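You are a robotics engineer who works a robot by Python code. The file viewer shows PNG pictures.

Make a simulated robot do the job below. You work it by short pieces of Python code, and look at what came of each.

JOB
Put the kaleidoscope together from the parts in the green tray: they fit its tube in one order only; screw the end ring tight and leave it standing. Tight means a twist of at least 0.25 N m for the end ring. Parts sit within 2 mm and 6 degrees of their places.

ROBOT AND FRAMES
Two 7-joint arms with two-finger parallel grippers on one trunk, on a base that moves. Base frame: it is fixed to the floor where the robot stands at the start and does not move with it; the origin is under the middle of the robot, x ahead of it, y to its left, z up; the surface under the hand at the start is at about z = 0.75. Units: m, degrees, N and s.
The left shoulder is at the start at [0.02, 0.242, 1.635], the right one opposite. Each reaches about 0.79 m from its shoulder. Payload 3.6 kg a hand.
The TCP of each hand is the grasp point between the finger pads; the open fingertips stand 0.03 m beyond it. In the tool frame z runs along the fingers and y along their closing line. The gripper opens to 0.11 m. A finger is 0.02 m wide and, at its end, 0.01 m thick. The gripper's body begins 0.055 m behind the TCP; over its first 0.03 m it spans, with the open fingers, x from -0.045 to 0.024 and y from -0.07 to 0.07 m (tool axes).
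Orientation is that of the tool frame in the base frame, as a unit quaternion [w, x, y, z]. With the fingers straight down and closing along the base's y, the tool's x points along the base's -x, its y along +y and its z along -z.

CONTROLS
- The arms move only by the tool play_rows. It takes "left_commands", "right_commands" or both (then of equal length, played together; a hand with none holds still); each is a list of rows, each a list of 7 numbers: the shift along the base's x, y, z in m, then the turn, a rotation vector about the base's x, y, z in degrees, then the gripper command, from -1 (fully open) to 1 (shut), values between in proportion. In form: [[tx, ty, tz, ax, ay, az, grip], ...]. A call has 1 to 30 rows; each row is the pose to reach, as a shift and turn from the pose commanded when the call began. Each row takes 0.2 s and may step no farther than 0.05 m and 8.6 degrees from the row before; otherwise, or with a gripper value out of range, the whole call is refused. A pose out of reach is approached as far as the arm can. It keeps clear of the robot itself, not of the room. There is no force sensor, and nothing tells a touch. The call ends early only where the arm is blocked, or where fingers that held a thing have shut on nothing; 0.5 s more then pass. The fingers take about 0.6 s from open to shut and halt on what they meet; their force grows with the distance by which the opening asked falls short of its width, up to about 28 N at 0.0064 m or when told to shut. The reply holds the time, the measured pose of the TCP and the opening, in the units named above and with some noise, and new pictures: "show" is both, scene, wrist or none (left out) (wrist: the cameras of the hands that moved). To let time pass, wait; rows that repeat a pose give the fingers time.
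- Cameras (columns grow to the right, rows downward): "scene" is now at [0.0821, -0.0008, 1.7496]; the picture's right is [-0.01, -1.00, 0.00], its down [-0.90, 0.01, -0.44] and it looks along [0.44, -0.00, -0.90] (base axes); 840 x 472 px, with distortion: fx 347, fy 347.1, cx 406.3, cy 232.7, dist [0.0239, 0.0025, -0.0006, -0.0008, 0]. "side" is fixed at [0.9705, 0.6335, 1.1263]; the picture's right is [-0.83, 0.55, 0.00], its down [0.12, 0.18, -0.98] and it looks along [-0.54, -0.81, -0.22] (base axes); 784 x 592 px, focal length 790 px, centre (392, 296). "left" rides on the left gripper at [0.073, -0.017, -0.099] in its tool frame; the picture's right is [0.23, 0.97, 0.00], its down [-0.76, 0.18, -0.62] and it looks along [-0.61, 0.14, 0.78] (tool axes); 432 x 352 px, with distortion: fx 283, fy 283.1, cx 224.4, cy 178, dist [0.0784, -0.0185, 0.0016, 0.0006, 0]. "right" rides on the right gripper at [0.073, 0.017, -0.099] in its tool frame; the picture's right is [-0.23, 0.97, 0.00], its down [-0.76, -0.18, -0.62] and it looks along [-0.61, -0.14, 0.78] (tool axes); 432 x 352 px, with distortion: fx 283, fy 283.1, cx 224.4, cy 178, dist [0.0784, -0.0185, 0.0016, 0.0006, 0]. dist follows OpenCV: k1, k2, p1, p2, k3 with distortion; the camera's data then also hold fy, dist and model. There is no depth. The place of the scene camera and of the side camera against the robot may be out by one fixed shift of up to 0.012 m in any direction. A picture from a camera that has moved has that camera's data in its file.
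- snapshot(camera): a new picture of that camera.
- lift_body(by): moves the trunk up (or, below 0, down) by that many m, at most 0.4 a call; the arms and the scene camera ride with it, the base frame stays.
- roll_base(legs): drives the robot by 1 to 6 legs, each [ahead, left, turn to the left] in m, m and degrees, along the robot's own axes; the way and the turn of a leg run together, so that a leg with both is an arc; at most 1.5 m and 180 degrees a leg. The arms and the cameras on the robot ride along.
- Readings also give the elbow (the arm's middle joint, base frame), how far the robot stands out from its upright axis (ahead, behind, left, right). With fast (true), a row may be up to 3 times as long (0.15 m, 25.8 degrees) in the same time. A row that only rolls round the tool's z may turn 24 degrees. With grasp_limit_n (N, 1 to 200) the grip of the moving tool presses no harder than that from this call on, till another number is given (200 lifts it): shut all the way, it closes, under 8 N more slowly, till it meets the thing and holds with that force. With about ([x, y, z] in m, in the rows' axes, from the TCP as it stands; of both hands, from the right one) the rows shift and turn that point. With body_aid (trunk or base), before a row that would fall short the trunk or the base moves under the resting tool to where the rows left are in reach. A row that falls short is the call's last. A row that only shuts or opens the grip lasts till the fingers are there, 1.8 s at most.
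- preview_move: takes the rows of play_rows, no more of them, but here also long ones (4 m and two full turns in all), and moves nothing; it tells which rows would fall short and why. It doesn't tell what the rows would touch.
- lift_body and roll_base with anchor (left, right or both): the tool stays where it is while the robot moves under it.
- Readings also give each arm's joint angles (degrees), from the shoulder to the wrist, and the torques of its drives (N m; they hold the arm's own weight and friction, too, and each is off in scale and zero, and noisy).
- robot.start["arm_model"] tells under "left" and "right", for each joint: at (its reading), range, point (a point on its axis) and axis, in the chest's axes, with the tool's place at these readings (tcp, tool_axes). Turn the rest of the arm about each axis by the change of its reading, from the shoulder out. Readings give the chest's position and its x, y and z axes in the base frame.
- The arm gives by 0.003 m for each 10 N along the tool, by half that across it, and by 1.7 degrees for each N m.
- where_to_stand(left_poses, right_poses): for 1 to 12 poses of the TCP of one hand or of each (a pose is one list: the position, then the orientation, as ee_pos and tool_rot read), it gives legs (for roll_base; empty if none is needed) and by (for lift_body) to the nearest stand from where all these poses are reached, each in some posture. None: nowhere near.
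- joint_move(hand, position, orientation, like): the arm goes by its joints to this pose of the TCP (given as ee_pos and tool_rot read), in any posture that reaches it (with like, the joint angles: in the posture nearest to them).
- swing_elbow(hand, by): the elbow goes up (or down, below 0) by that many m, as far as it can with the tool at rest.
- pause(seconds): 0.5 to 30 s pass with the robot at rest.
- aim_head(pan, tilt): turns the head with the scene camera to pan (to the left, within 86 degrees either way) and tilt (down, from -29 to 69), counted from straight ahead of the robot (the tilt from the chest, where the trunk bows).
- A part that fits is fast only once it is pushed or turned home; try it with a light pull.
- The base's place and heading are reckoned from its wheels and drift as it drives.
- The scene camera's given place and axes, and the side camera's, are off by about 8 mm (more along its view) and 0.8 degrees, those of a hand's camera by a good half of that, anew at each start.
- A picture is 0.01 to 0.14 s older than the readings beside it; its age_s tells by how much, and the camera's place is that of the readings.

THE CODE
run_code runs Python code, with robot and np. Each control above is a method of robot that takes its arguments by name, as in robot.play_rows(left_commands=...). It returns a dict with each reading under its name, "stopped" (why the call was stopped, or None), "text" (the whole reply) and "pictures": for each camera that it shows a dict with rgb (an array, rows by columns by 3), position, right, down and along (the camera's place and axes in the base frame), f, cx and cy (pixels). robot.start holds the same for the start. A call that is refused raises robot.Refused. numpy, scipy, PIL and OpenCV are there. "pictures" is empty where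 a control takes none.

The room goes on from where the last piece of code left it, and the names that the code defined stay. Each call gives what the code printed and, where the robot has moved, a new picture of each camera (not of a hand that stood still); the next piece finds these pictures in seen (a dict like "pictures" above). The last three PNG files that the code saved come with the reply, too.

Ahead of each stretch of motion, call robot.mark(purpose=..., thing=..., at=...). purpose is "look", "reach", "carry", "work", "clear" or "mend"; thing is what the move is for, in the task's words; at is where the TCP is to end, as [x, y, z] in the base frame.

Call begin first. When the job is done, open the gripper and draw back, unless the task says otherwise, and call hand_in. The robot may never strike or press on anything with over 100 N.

Request:
begin()

```text
The code runs in /workdir/runs/start0.
t: 0.0
left_ee_pos: [0.3894, 0.1354, 1.1676]
left_tool_rot: [0.0, 0.0, 1.0, 0.0]
left_opening: 0.1102
left_joint angles: [11.2, -5.6, -13.2, 87.8, 40.7, -124.5, 57.1]
left_joint torques: [10.24, -3.31, -1.44, 6.68, 0.04, -0.09, 0.18]
left_elbow: [0.1078, 0.2036, 1.3338]
right_ee_pos: [0.3569, -0.2074, 1.0943]
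right_tool_rot: [0.0, -0.001, 1.0, -0.001]
right_opening: 0.1102
right_joint angles: [4.2, 2.0, -8.7, 83.8, 36.3, -106.3, 42.2]
right_joint torques: [7.88, -0.64, 0.1, 6.02, -0.01, -0.01, 0.02]
right_elbow: [0.072, -0.2469, 1.3245]
trunk travel left (down, up): [-0.748, 0.015]
robot x, y, heading: [0.0008, -0.0004, -0.1]
stands out: [0.447, 0.27, 0.3, 0.3]
chest position: [0.0, -0.0005, 1.6349]
chest axes: [[1.0, 0.0, 0.0001], [0.0, 1.0, 0.0], [-0.0001, 0.0, 1.0]]
head pan, tilt: [-0.6, 64.0]
at 0 s; pictures: scene, right, left, side
```

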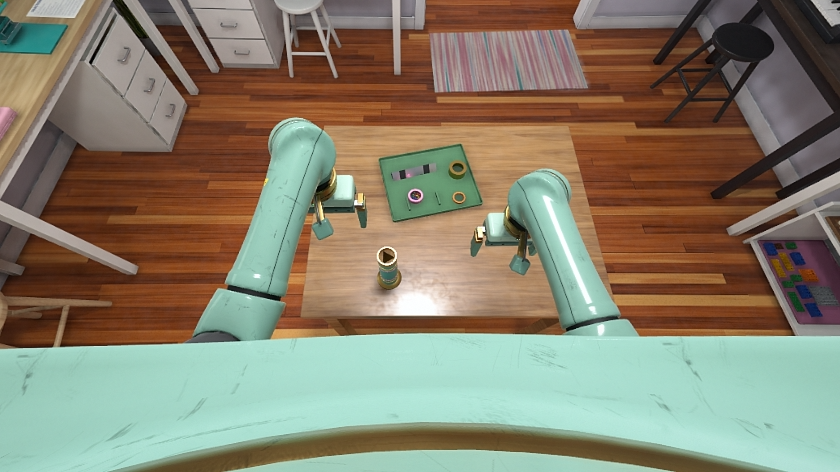

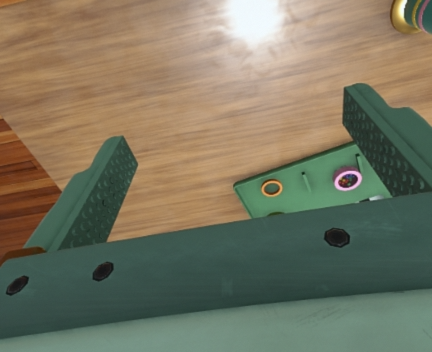

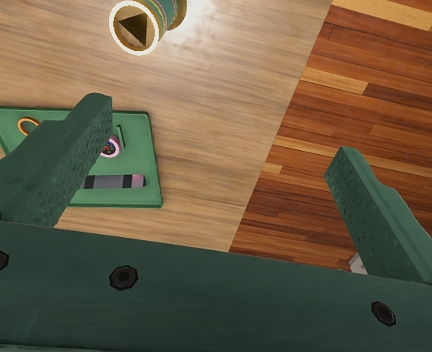

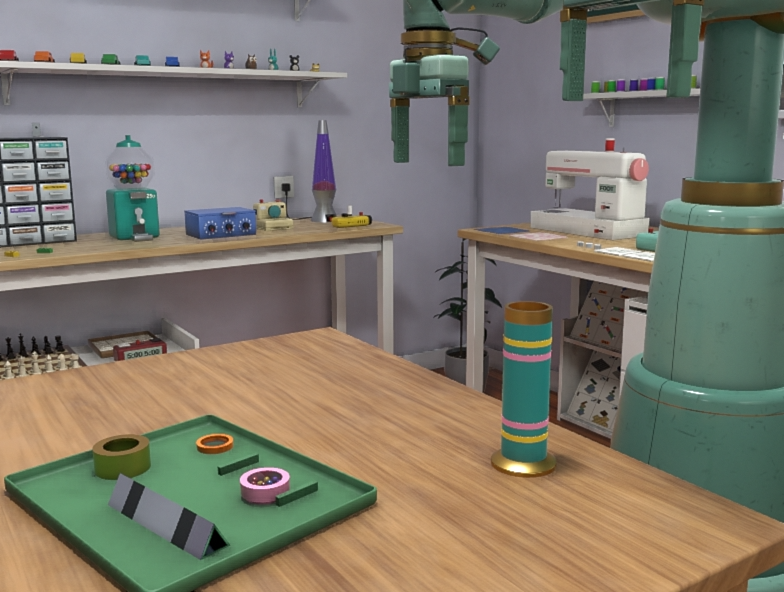

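```python
import cv2, json
from PIL import Image
print(robot.start.keys())
P=robot.start['pictures']
for k,v in P.items():
    print(k,{a:(b if a!='rgb' else b.shape) for a,b in v.items()})
print(robot.start['arm_model'])
def crop(p,box,s,name):
    im=Image.fromarray(p['rgb']).crop(box); im=im.resize((int(im.width*s),int(im.height*s)),Image.LANCZOS); im.save(name)
crop(P['side'],(0,390,400,592),3.5,'a.png')
crop(P['scene'],(350,130,500,300),7,'b.png')
crop(P['left'],(0,0,220,220),5,'c.png')
```

```text
dict_keys(['stopped', 'text', 't', 'left_ee_pos', 'left_tool_rot', 'left_opening', 'left_joint angles', 'left_joint torques', 'left_elbow', 'right_ee_pos', 'right_tool_rot', 'right_opening', 'right_joint angles', 'right_joint torques', 'right_elbow', 'trunk travel left (down, up)', 'robot x, y, heading', 'stands out', 'chest position', 'chest axes', 'head pan, tilt', 'pictures', 'arm_model'])
scene {'position': array([ 8.2100e-02, -8.0000e-04,  1.7496e+00]), 'right': array([-0.0098, -1.    ,  0.    ]), 'down': array([-0.8991,  0.0088, -0.4377]), 'along': array([ 0.4376, -0.0043, -0.8991]), 'f': 347.0, 'cx': 406.3, 'cy': 232.7, 'fy': 347.1, 'dist': array([ 0.0239,  0.0025, -0.0006, -0.0008,  0.    ]), 'model': 'radial', 'age_s': 0.049, 'rgb': (472, 840, 3)}
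right {'position': array([ 0.2848, -0.1898,  1.1938]), 'right': array([ 2.285e-01,  9.736e-01, -5.000e-04]), 'down': array([ 0.7619, -0.1785,  0.6227]), 'along': array([ 0.6062, -0.1426, -0.7825]), 'f': 283.0, 'cx': 224.4, 'cy': 178.0, 'fy': 283.1, 'dist': array([ 0.0784, -0.0185,  0.0016,  0.0006,  0.    ]), 'model': 'radial', 'age_s': 0.027, 'rgb': (352, 432, 3)}
left {'position': array([0.3165, 0.118 , 1.2659]), 'right': array([-2.281e-01,  9.737e-01,  7.000e-04]), 'down': array([0.7616, 0.178 , 0.6231]), 'along': array([ 0.6066,  0.1426, -0.7821]), 'f': 283.0, 'cx': 224.4, 'cy': 178.0, 'fy': 283.1, 'dist': array([ 0.0784, -0.0185,  0.0016,  0.0006,  0.    ]), 'model': 'radial', 'age_s': 0.043, 'rgb': (352, 432, 3)}
side {'position': array([0.9705, 0.6335, 1.1263]), 'right': array([-0.8328,  0.5536,  0.    ]), 'down': array([ 0.1207,  0.1816, -0.9759]), 'along': array([-0.5402, -0.8128, -0.2181]), 'f': 790.4, 'cx': 392.0, 'cy': 296.0, 'age_s': 0.037, 'rgb': (592, 784, 3)}
{'left': {'at': [11.19, -5.57, -13.2, 87.84, 40.71, -124.46, 57.07], 'range': [[-66.0, 170.0], [-23.0, 147.0], [-147.0, 147.0], [2.0, 144.0], [-164.0, 164.0], [-164.0, 164.0], [-172.0, 172.0]], 'point': [[0.0195, 0.1737, 0.0003], [0.0195, 0.2418, 0.0002], [0.0377, 0.2327, -0.0911], [0.1076, 0.2048, -0.2982], [0.2004, 0.181, -0.3108], [0.3879, 0.1358, -0.2767], [0.3879, 0.1358, -0.3317]], 'axis': [[0.0, -1.0, 0.0], [0.9809, 0.0, 0.1944], [-0.1934, 0.0971, 0.9763], [-0.2423, -0.969, 0.0483], [-0.9573, 0.2307, -0.1741], [-0.7269, -0.4706, 0.5002], [0.0, 0.0, 1.0]], 'slides': [False, False, False, False, False, False, False], 'tcp': [0.3879, 0.1358, -0.4667], 'tool_axes': [[-1.0, 0.0001, 0.0], [0.0001, 1.0, 0.0], [0.0, 0.0, -1.0]]}, 'right': {'at': [4.24, 1.95, -8.74, 83.77, 36.26, -106.26, 42.17], 'range':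 [[-66.0, 170.0], [-23.0, 147.0], [-147.0, 147.0], [2.0, 144.0], [-164.0, 164.0], [-164.0, 164.0], [-172.0, 172.0]], 'point': [[0.0195, -0.1736, 0.0003], [0.0195, -0.2417, 0.0003], [0.0265, -0.2448, -0.093], [0.0715, -0.2479, -0.3087], [0.1616, -0.2358, -0.3415], [0.3551, -0.2069, -0.3494], [0.3551, -0.2069, -0.4044]], 'axis': [[0.0, -1.0, 0.0], [-0.9972, 0.0, -0.0743], [0.0742, -0.0341, -0.9967], [0.149, -0.9878, 0.0449], [0.9883, 0.1472, -0.0403], [0.5813, -0.6419, -0.5001], [-0.0001, -0.0002, -1.0]], 'slides': [False, False, False, False, False, False, False], 'tcp': [0.3551, -0.207, -0.5394], 'tool_axes': [[-1.0, 0.0, 0.0001], [0.0, 1.0, -0.0002], [-0.0001, -0.0002, -1.0]]}}
at 0 s; pictures: a.png, b.png, c.png
```

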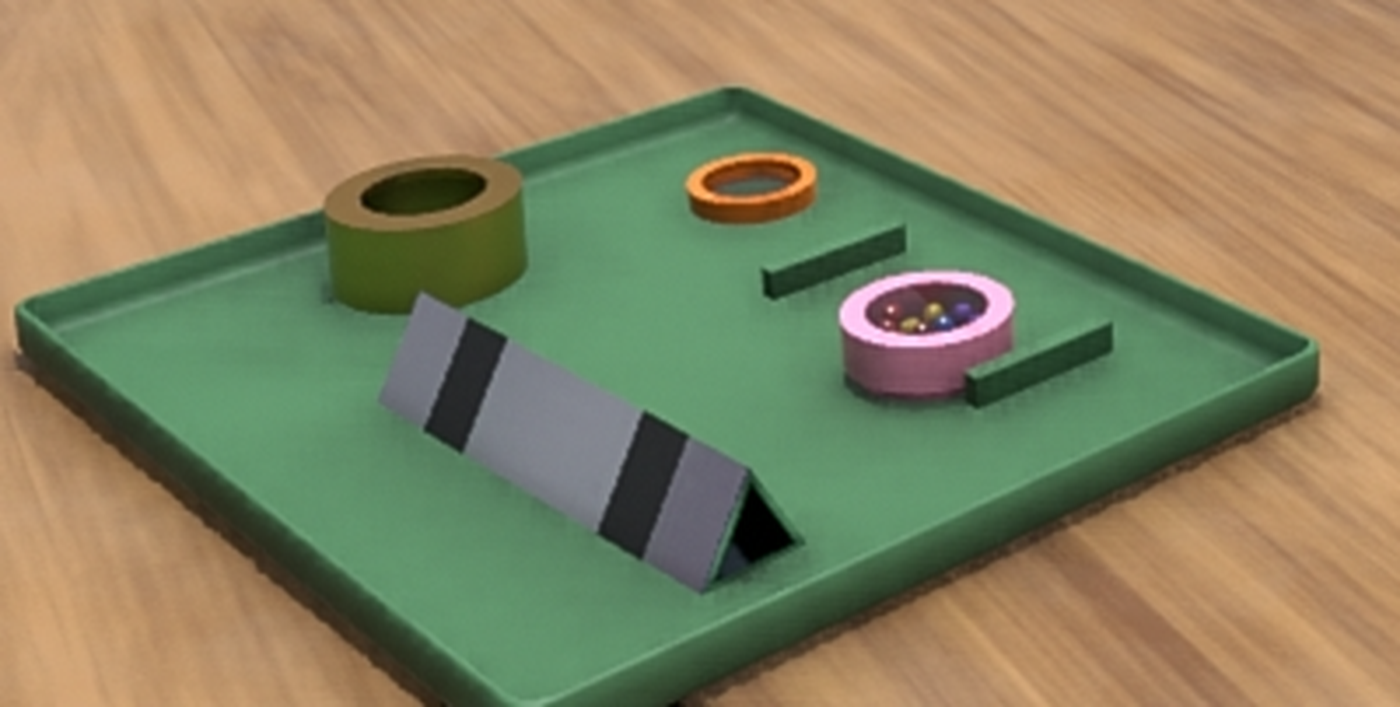

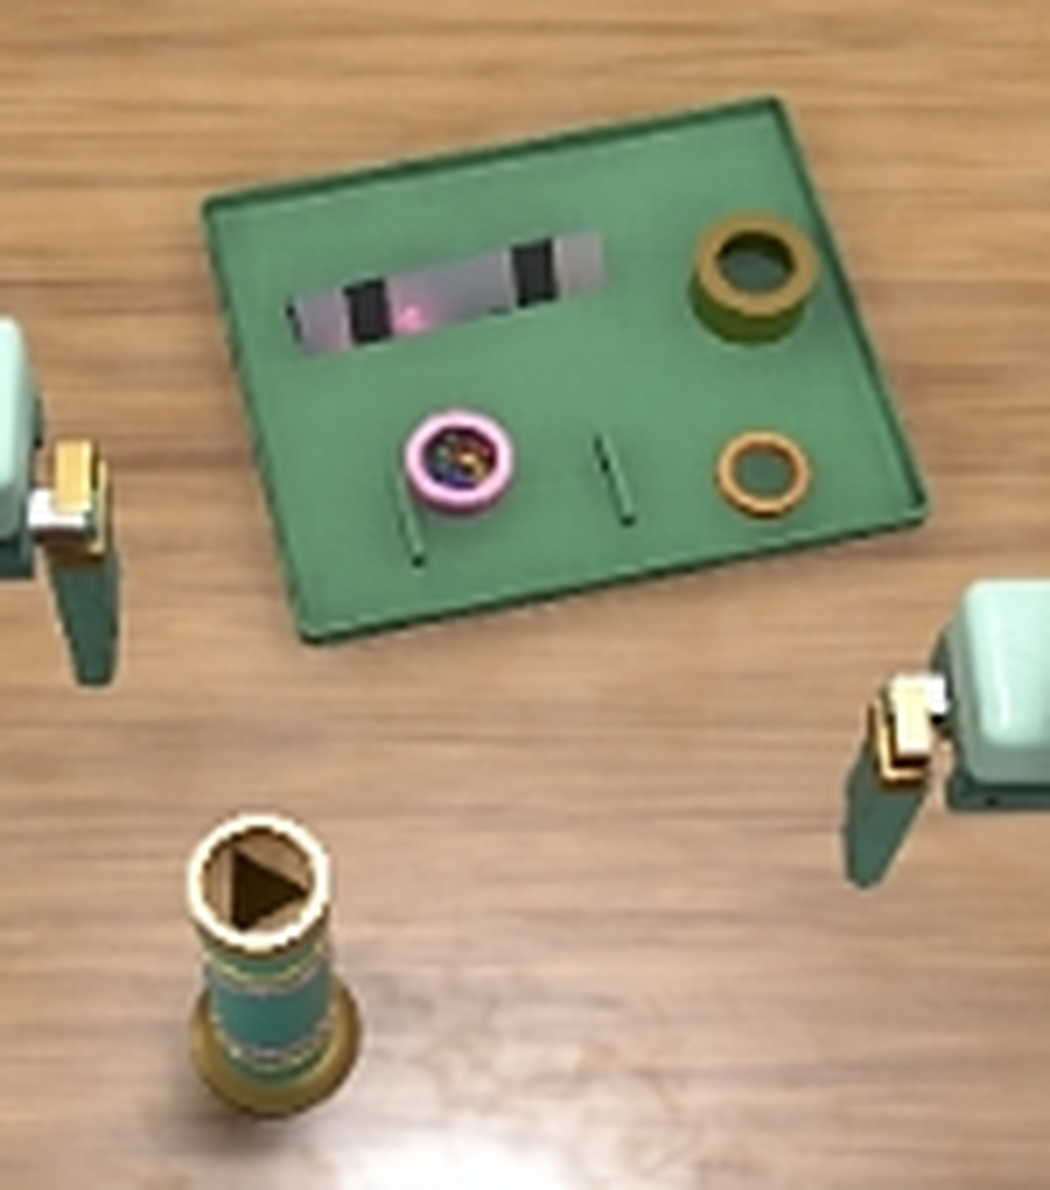

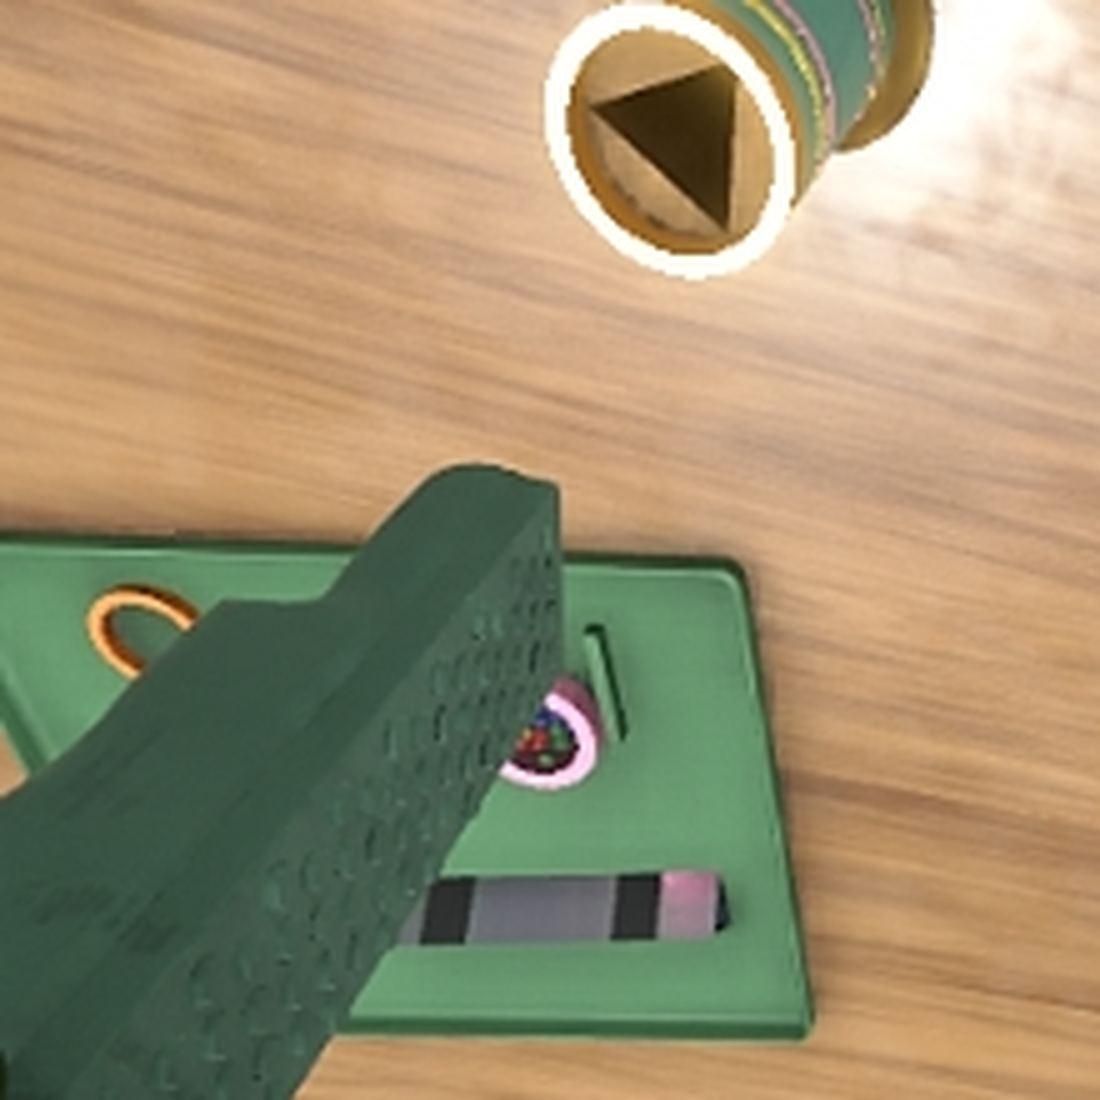

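```python
from scipy.spatial.transform import Rotation as Rot
from scipy.optimize import least_squares
def snap(cam,n=6):
    acc=None
    for i in range(n):
        r=robot.snapshot(camera=cam); p=r['pictures'][cam]
        acc=p['rgb'].astype(float) if acc is None else acc+p['rgb']
    p=dict(p); p['rgb']=np.clip(acc/n+.5,0,255).astype(np.uint8); p['r']={k:v for k,v in r.items() if k!='pictures'}
    return p
S0={c:snap(c) for c in ['scene','side','left','right']}
print(S0['left']['r'])
def crop(p,box,s,name,grid=10):
    im=Image.fromarray(p['rgb']).crop(box); im=im.resize((int(im.width*s),int(im.height*s)),Image.BICUBIC)
    a=np.array(im)
    if grid:
        for u in range(int(np.ceil(box[0]/grid))*grid,box[2],grid):
            x=int((u-box[0]+.5)*s); cv2.line(a,(x,0),(x,8),(255,255,0),1); cv2.putText(a,str(u),(x-12,20),0,0.4,(255,255,0),1)
        for v in range(int(np.ceil(box[1]/grid))*grid,box[3],grid):
            y=int((v-box[1]+.5)*s); cv2.line(a,(0,y),(8,y),(255,255,0),1); cv2.putText(a,str(v),(10,y+4),0,0.4,(255,255,0),1)
    Image.fromarray(a).save(name)
crop(S0['side'],(470,290,580,490),5,'a.png')
crop(S0['left'],(100,0,200,70),12,'b.png')
crop(S0['scene'],(365,240,415,295),18,'c.png')
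```

```text
{'stopped': None, 'text': 'taken', 'taken': ''}
at 0 s; pictures: a.png, b.png, c.png
```

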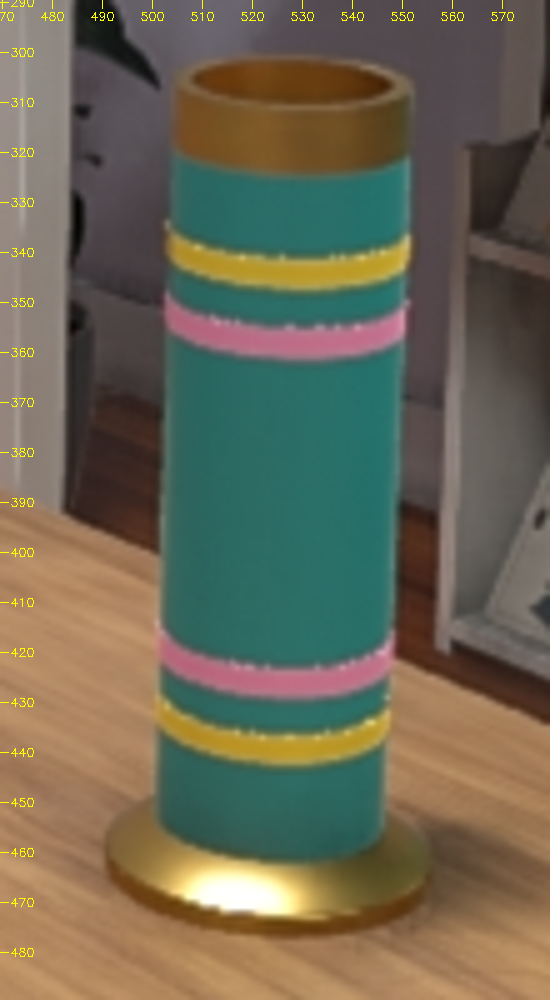

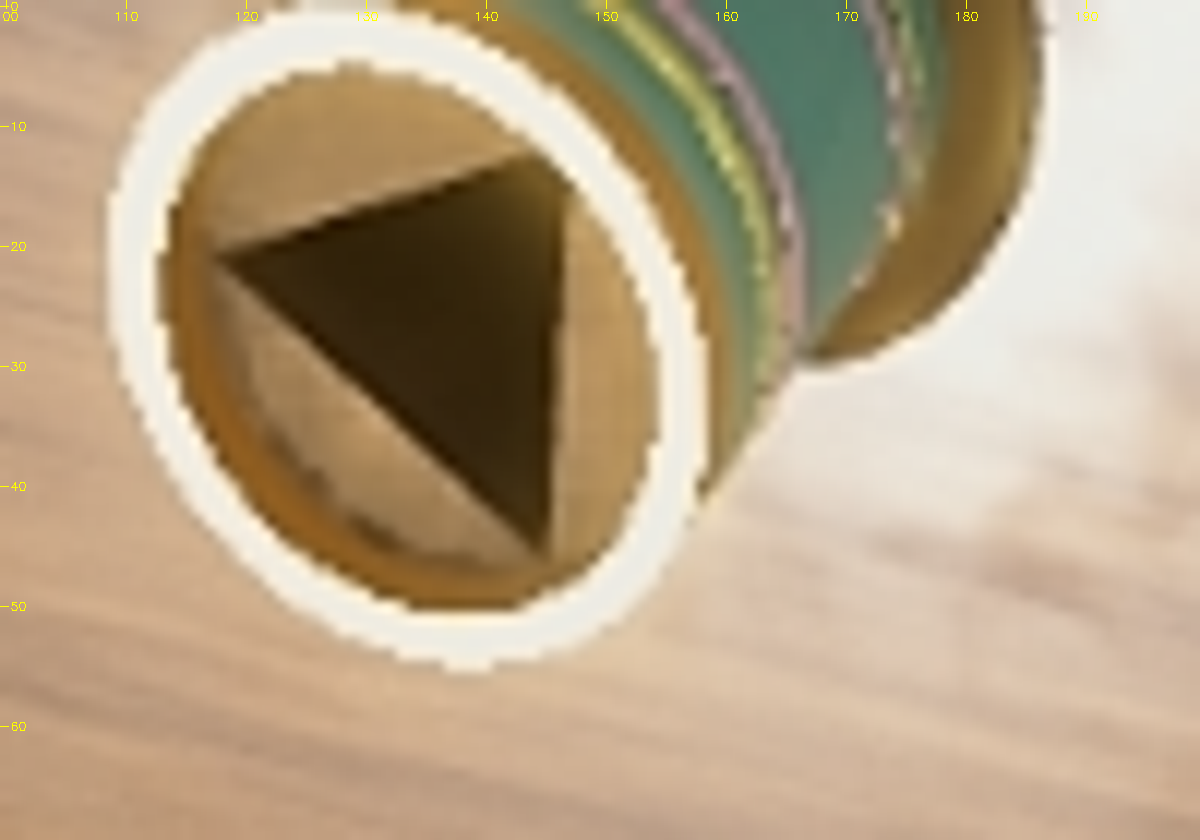

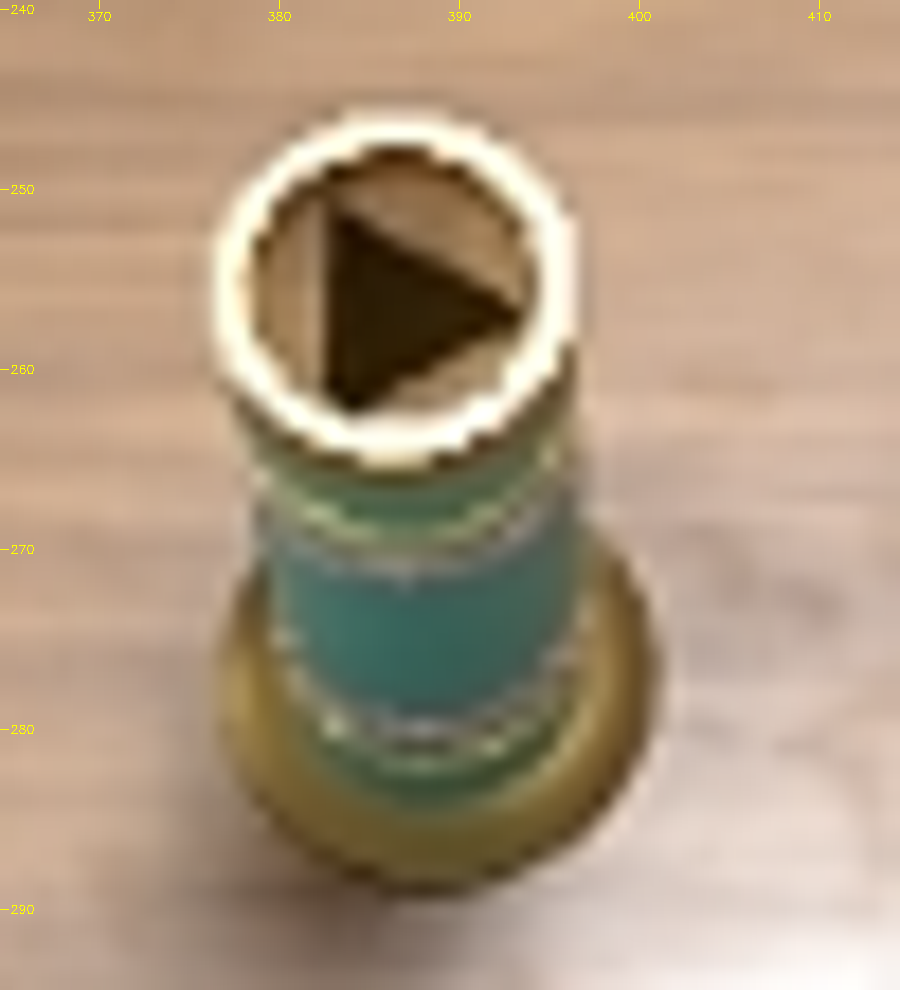

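```python
crop(S0['side'],(80,420,240,570),8,'a.png')
crop(S0['side'],(185,420,325,520),9,'b.png')
crop(S0['scene'],(372,138,488,228),11,'c.png')
```

```text
at 0 s; pictures: a.png, b.png, c.png
```

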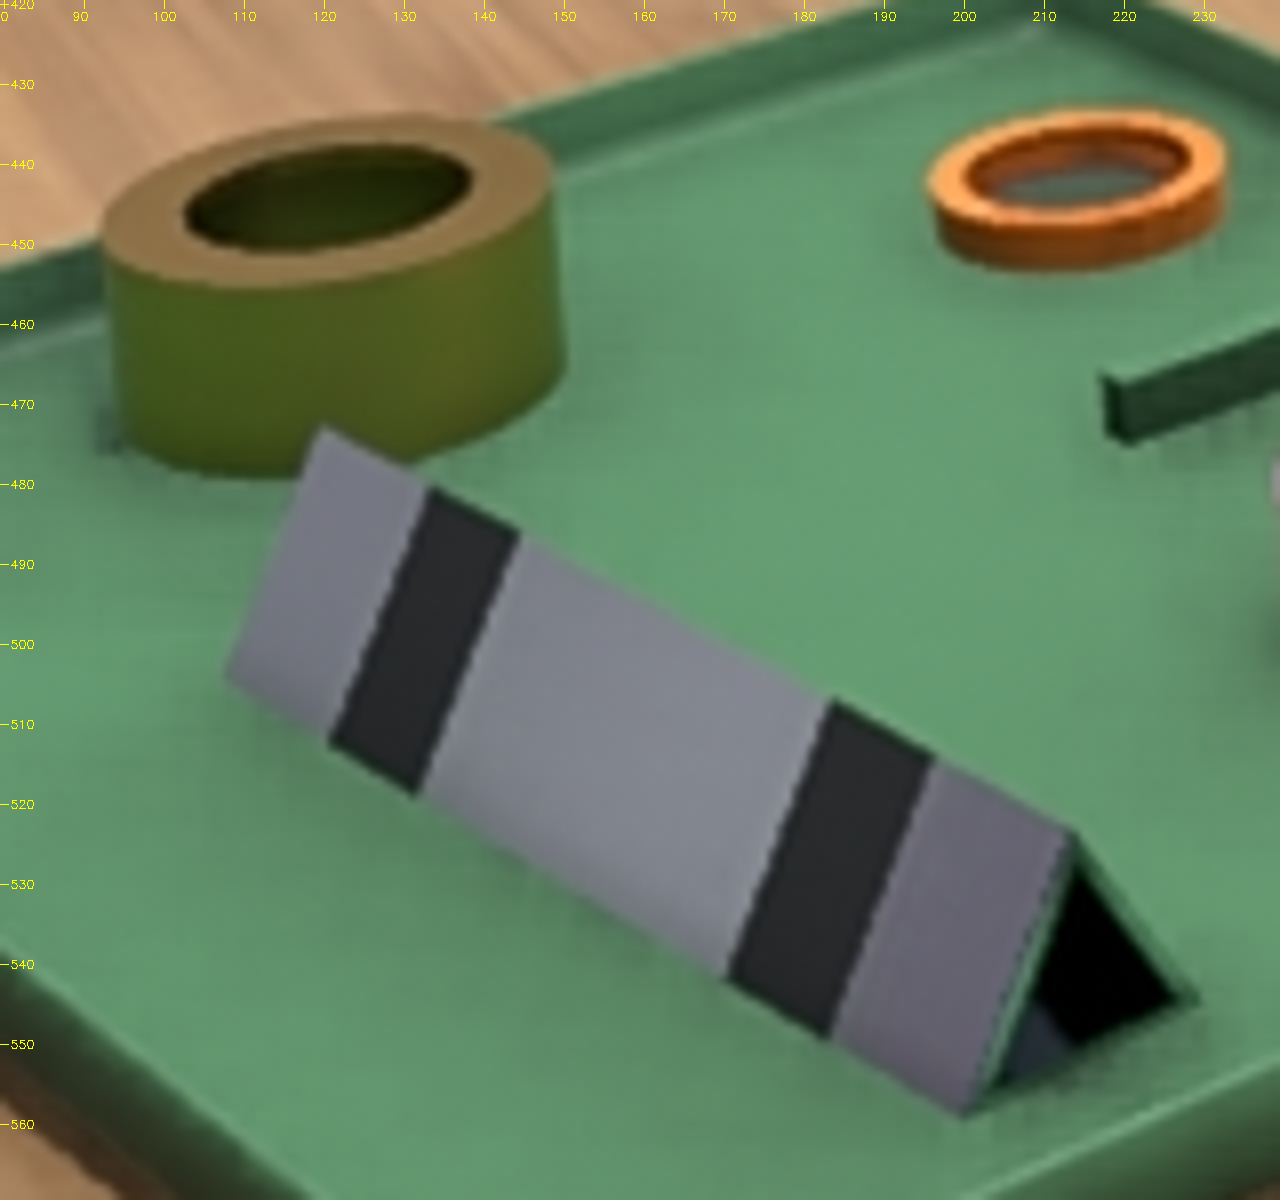

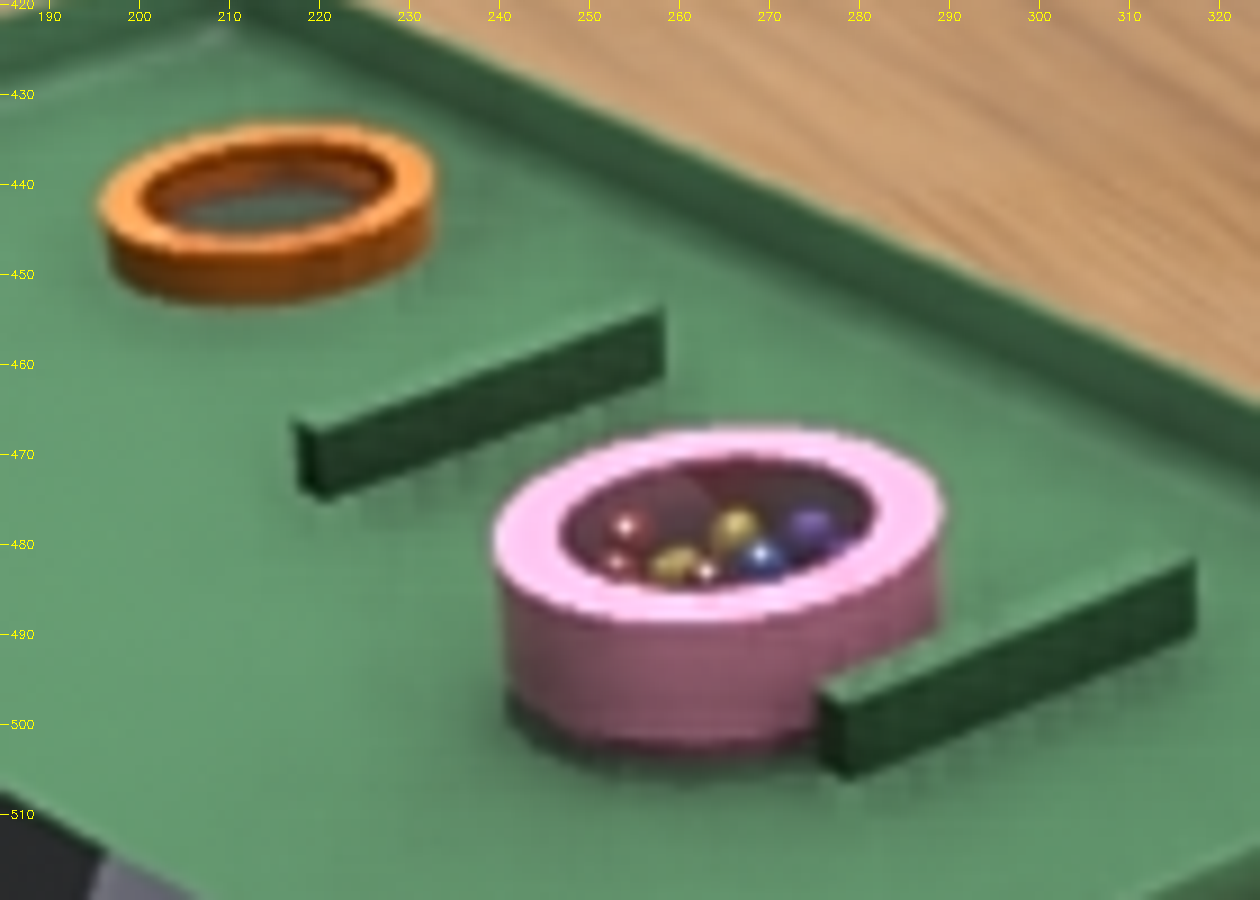

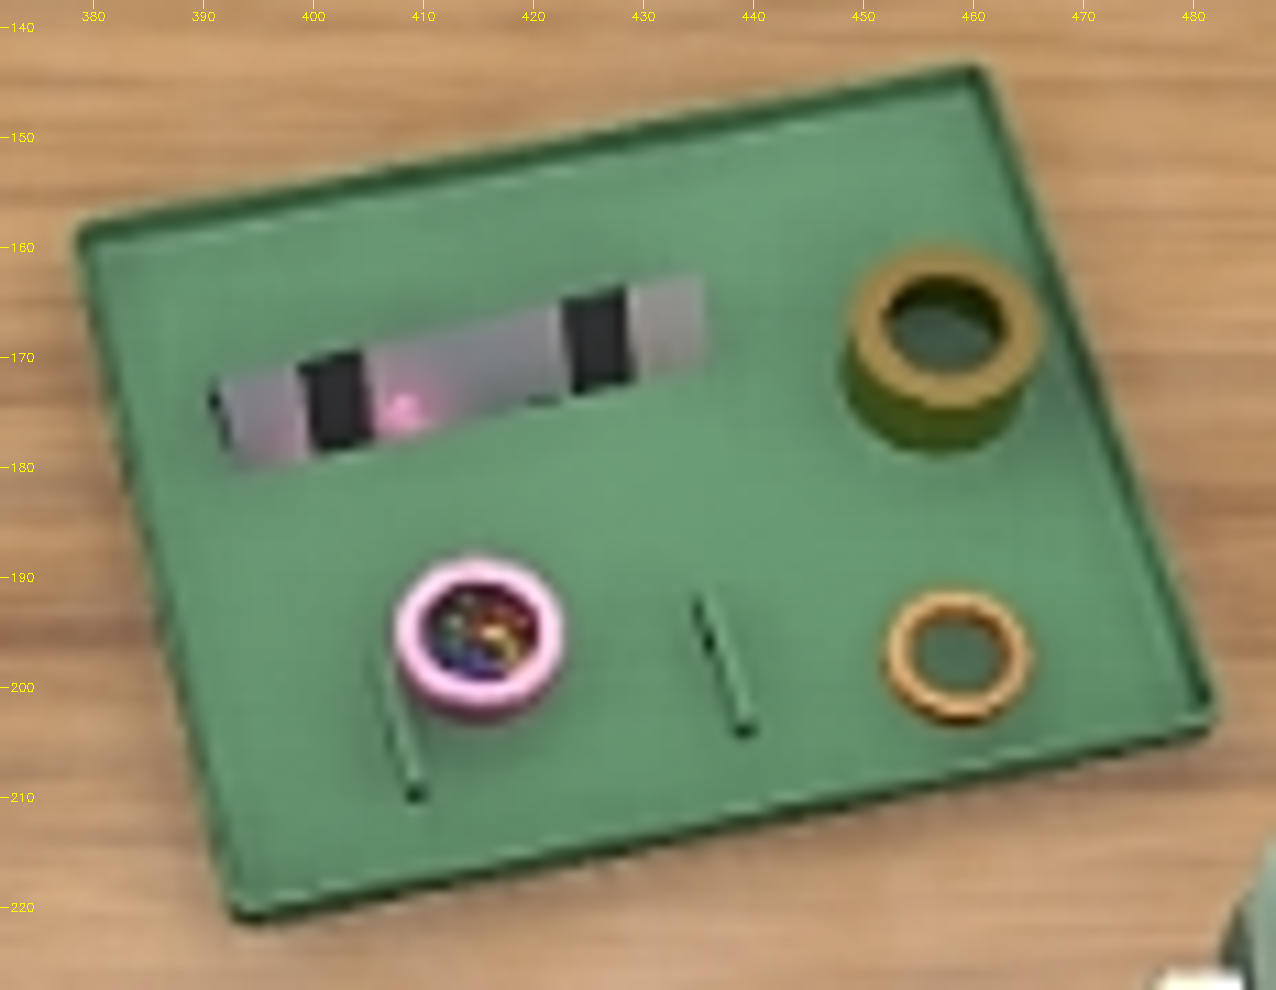

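```python
crop(S0['right'],(225,135,400,225),7,'a.png')
crop(S0['left'],(0,90,175,215),7,'b.png')
crop(S0['side'],(380,0,710,175),4,'c.png',20)
```

```text
at 0 s; pictures: a.png, b.png, c.png
```

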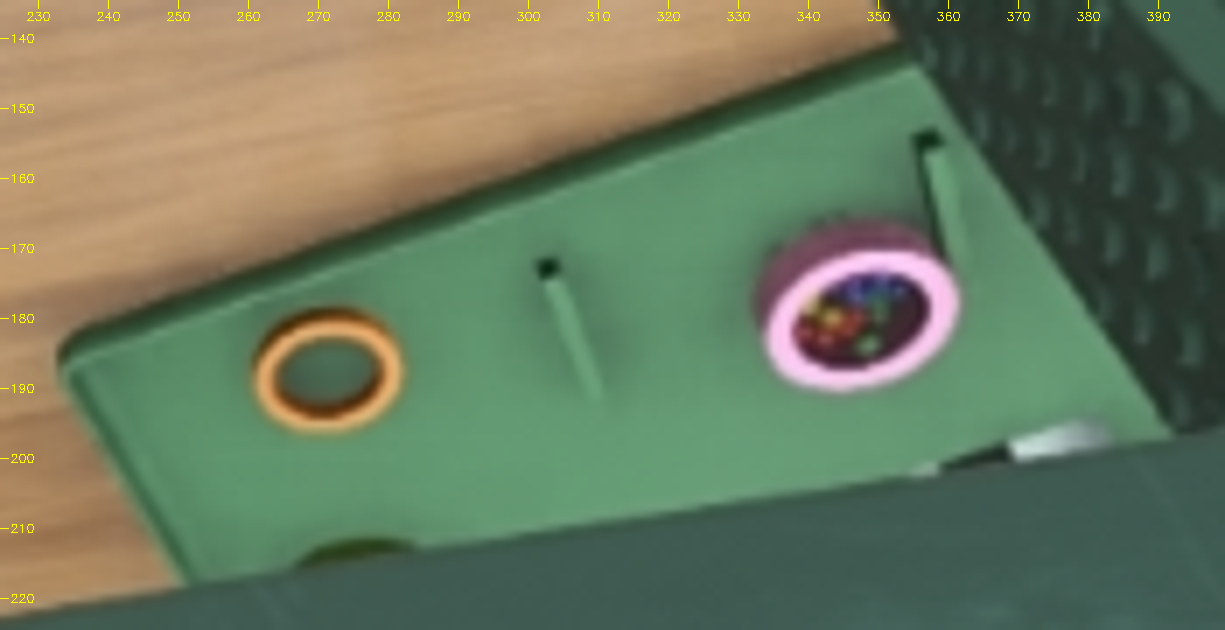

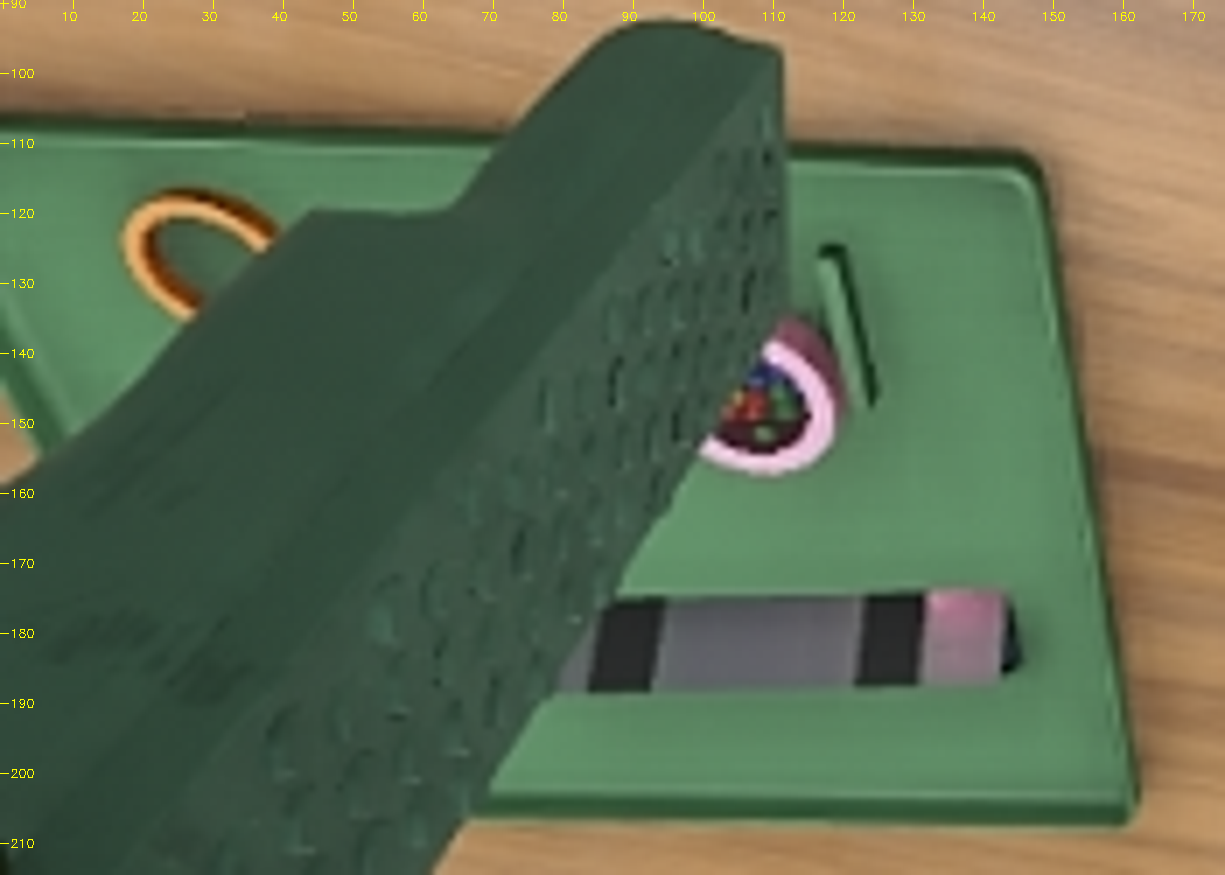

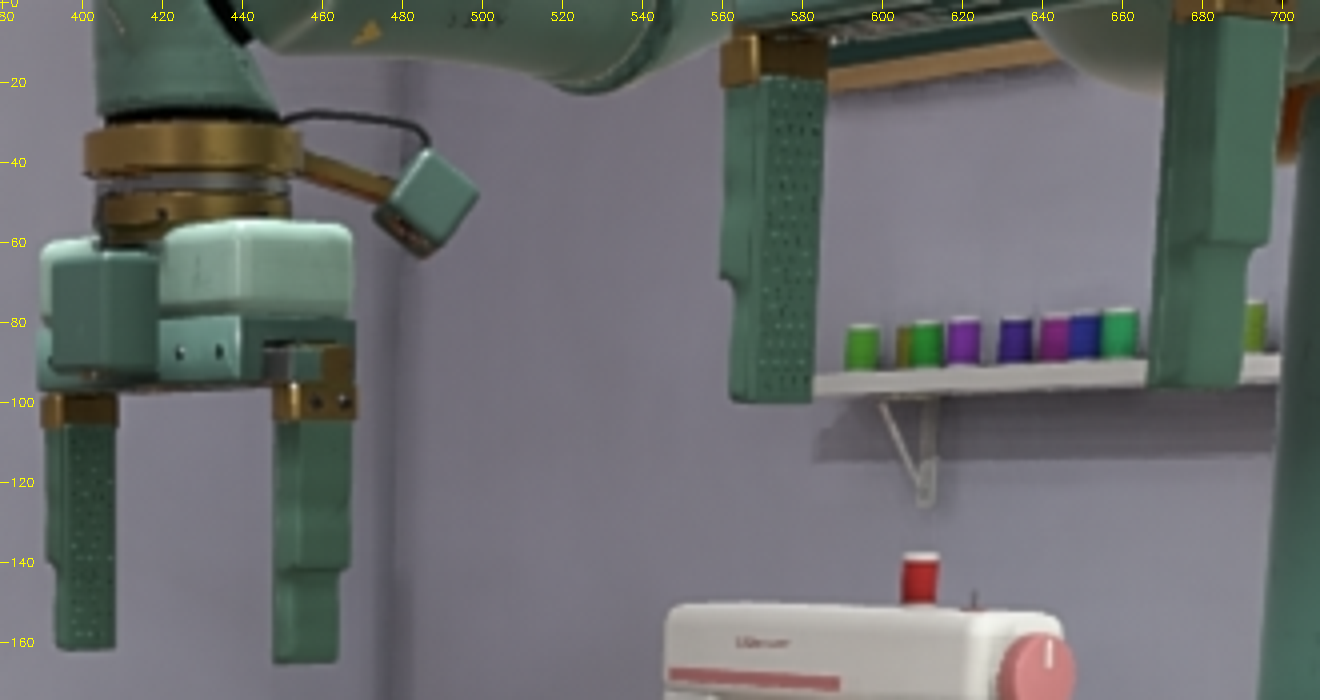

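```python
def camR(p):
    M=np.stack([p['right'],p['down'],p['along']],1); U,_,Vt=np.linalg.svd(M); return U@Vt
def cam_pose(p,corr=None):
    R=camR(p); c=np.array(p['position'],float)
    if corr is not None:
        c=c+R@corr[:3]; R=R@Rot.from_rotvec(corr[3:]).as_matrix()
    return R,c
def proj(p,X,corr=None):
    R,c=cam_pose(p,corr); X=np.atleast_2d(X); Y=(X-c)@R
    x=Y[:,0]/Y[:,2]; y=Y[:,1]/Y[:,2]
    if 'dist' in p:
        k1,k2,p1,p2,k3=p['dist']; r2=x*x+y*y; g=1+k1*r2+k2*r2**2+k3*r2**3
        x,y=x*g+2*p1*x*y+p2*(r2+2*x*x), y*g+p1*(r2+2*y*y)+2*p2*x*y
    return np.stack([p['f']*x+p['cx'],p.get('fy',p['f'])*y+p['cy']],1)
def ray(p,uv,corr=None):
    R,c=cam_pose(p,corr)
    K=np.array([[p['f'],0,p['cx']],[0,p.get('fy',p['f']),p['cy']],[0,0,1]])
    n=cv2.undistortPoints(np.array(uv,float).reshape(-1,1,2),K,np.array(p.get('dist',np.zeros(5)),float)).reshape(-1,2)
    d=np.c_[n,np.ones(len(n))]@R.T
    return c,d/np.linalg.norm(d,axis=1)[:,None]
def onz(p,uv,z,corr=None):
    c,d=ray(p,uv,corr); return c+d*((z-c[2])/d[:,2])[:,None]
def tri(obs):
    A=np.zeros((3,3));b=np.zeros(3)
    for c,d in obs:
        d=d[0];M=np.eye(3)-np.outer(d,d);A+=M;b+=M@c
    X=np.linalg.solve(A,b); return X,[np.linalg.norm(np.cross(X-c,d[0])) for c,d in obs]
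np.set_printoptions(precision=4,suppress=True,linewidth=160)
pts={'ring':{'side':(120.6,444.6),'scene':(457.5,167.2)},
'orange':{'side':(214.2,440.3),'scene':(458.6,196.95),'right':(271.4,188.2)},
'pink':{'side':(264.4,477.7),'scene':(415.1,195.0),'right':(347.6,180.3)},
'tube':{'side':(528.2,306.5),'scene':(386.4,255.3),'left':(133.5,27.8)},
'apexL':{'side':(213.9,523.3),'scene':(391.3,171.9),'left':(142.6,186.9)},
'apexR':{'side':(119.75,472.5),'scene':(435.3,162.3)},
'nearL':{'side':(229.5,544.3),'scene':(393.0,180.6),'left':(143.3,173.4)},
}
for k,o in pts.items():
    X,e=tri([ray(S0[c],uv) for c,uv in o.items()]); print(k,X,np.round(e,4))
print(onz(S0['side'],[(107.5,503.9),(200.1,559.3),(229.5,544.3)],0.753))
for h in ['left','right']:
    t=np.array(robot.start[h+'_ee_pos'])
    for sy in (-1,1):
        print(h,sy,proj(S0['side'],[t+[0.01,sy*.055,-.03],t+[-0.01,sy*.055,-.03]]).ravel(),proj(S0['scene'],[t+[0.01,sy*.055,-.03],t+[-0.01,sy*.055,-.03]]).ravel(),proj(S0[h],[t+[0.01,sy*.055,-.03],t+[-0.01,sy*.055,-.03]]).ravel())
crop(S0['left'],(0,0,432,352),3,'a.png',20)
crop(S0['right'],(0,0,432,352),3,'b.png',20)
crop(S0['scene'],(290,110,630,330),4,'c.png',20)
```

```text
ring [ 0.7821 -0.1765  0.7956] [0.0066 0.0066]
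orange [ 0.675  -0.1806  0.7685] [0.0026 0.0124 0.0112]
pink [ 0.6779 -0.0382  0.7793] [0.003  0.012  0.0113]
tube [0.4075 0.0439 0.9372] [0.0015 0.0069 0.0069]
apexL [0.7599 0.0396 0.7935] [0.0027 0.0119 0.0101]
apexR [ 0.8022 -0.103   0.7975] [0.0061 0.0061]
nearL [0.7443 0.0344 0.7663] [0.0021 0.0116 0.0103]
[[ 0.8064 -0.1246  0.753 ]
 [ 0.7658  0.0241  0.753 ]
 [ 0.7349  0.0148  0.753 ]]
left -1 [569.2511 107.2671 583.9299 107.4378] [363.7966 224.2688 363.3513 233.344 ] [114.8097 131.7268 114.2351  94.4418]
left 1 [665.2814 105.6414 680.3661 105.8606] [308.0871 224.7238 306.9215 233.8278] [315.7042 171.088  332.3068 141.1952]
right -1 [397.0009 166.4061 409.1569 165.935 ] [527.59   252.1674 529.1447 260.9354] [132.8297 168.9794 116.2728 139.0192]
right 1 [446.6508 170.7034 459.3631 170.1427] [475.969  252.6166 476.8984 261.3797] [333.0403 129.3568 333.5206  91.9402]
at 0 s; pictures: a.png, b.png, c.png
```

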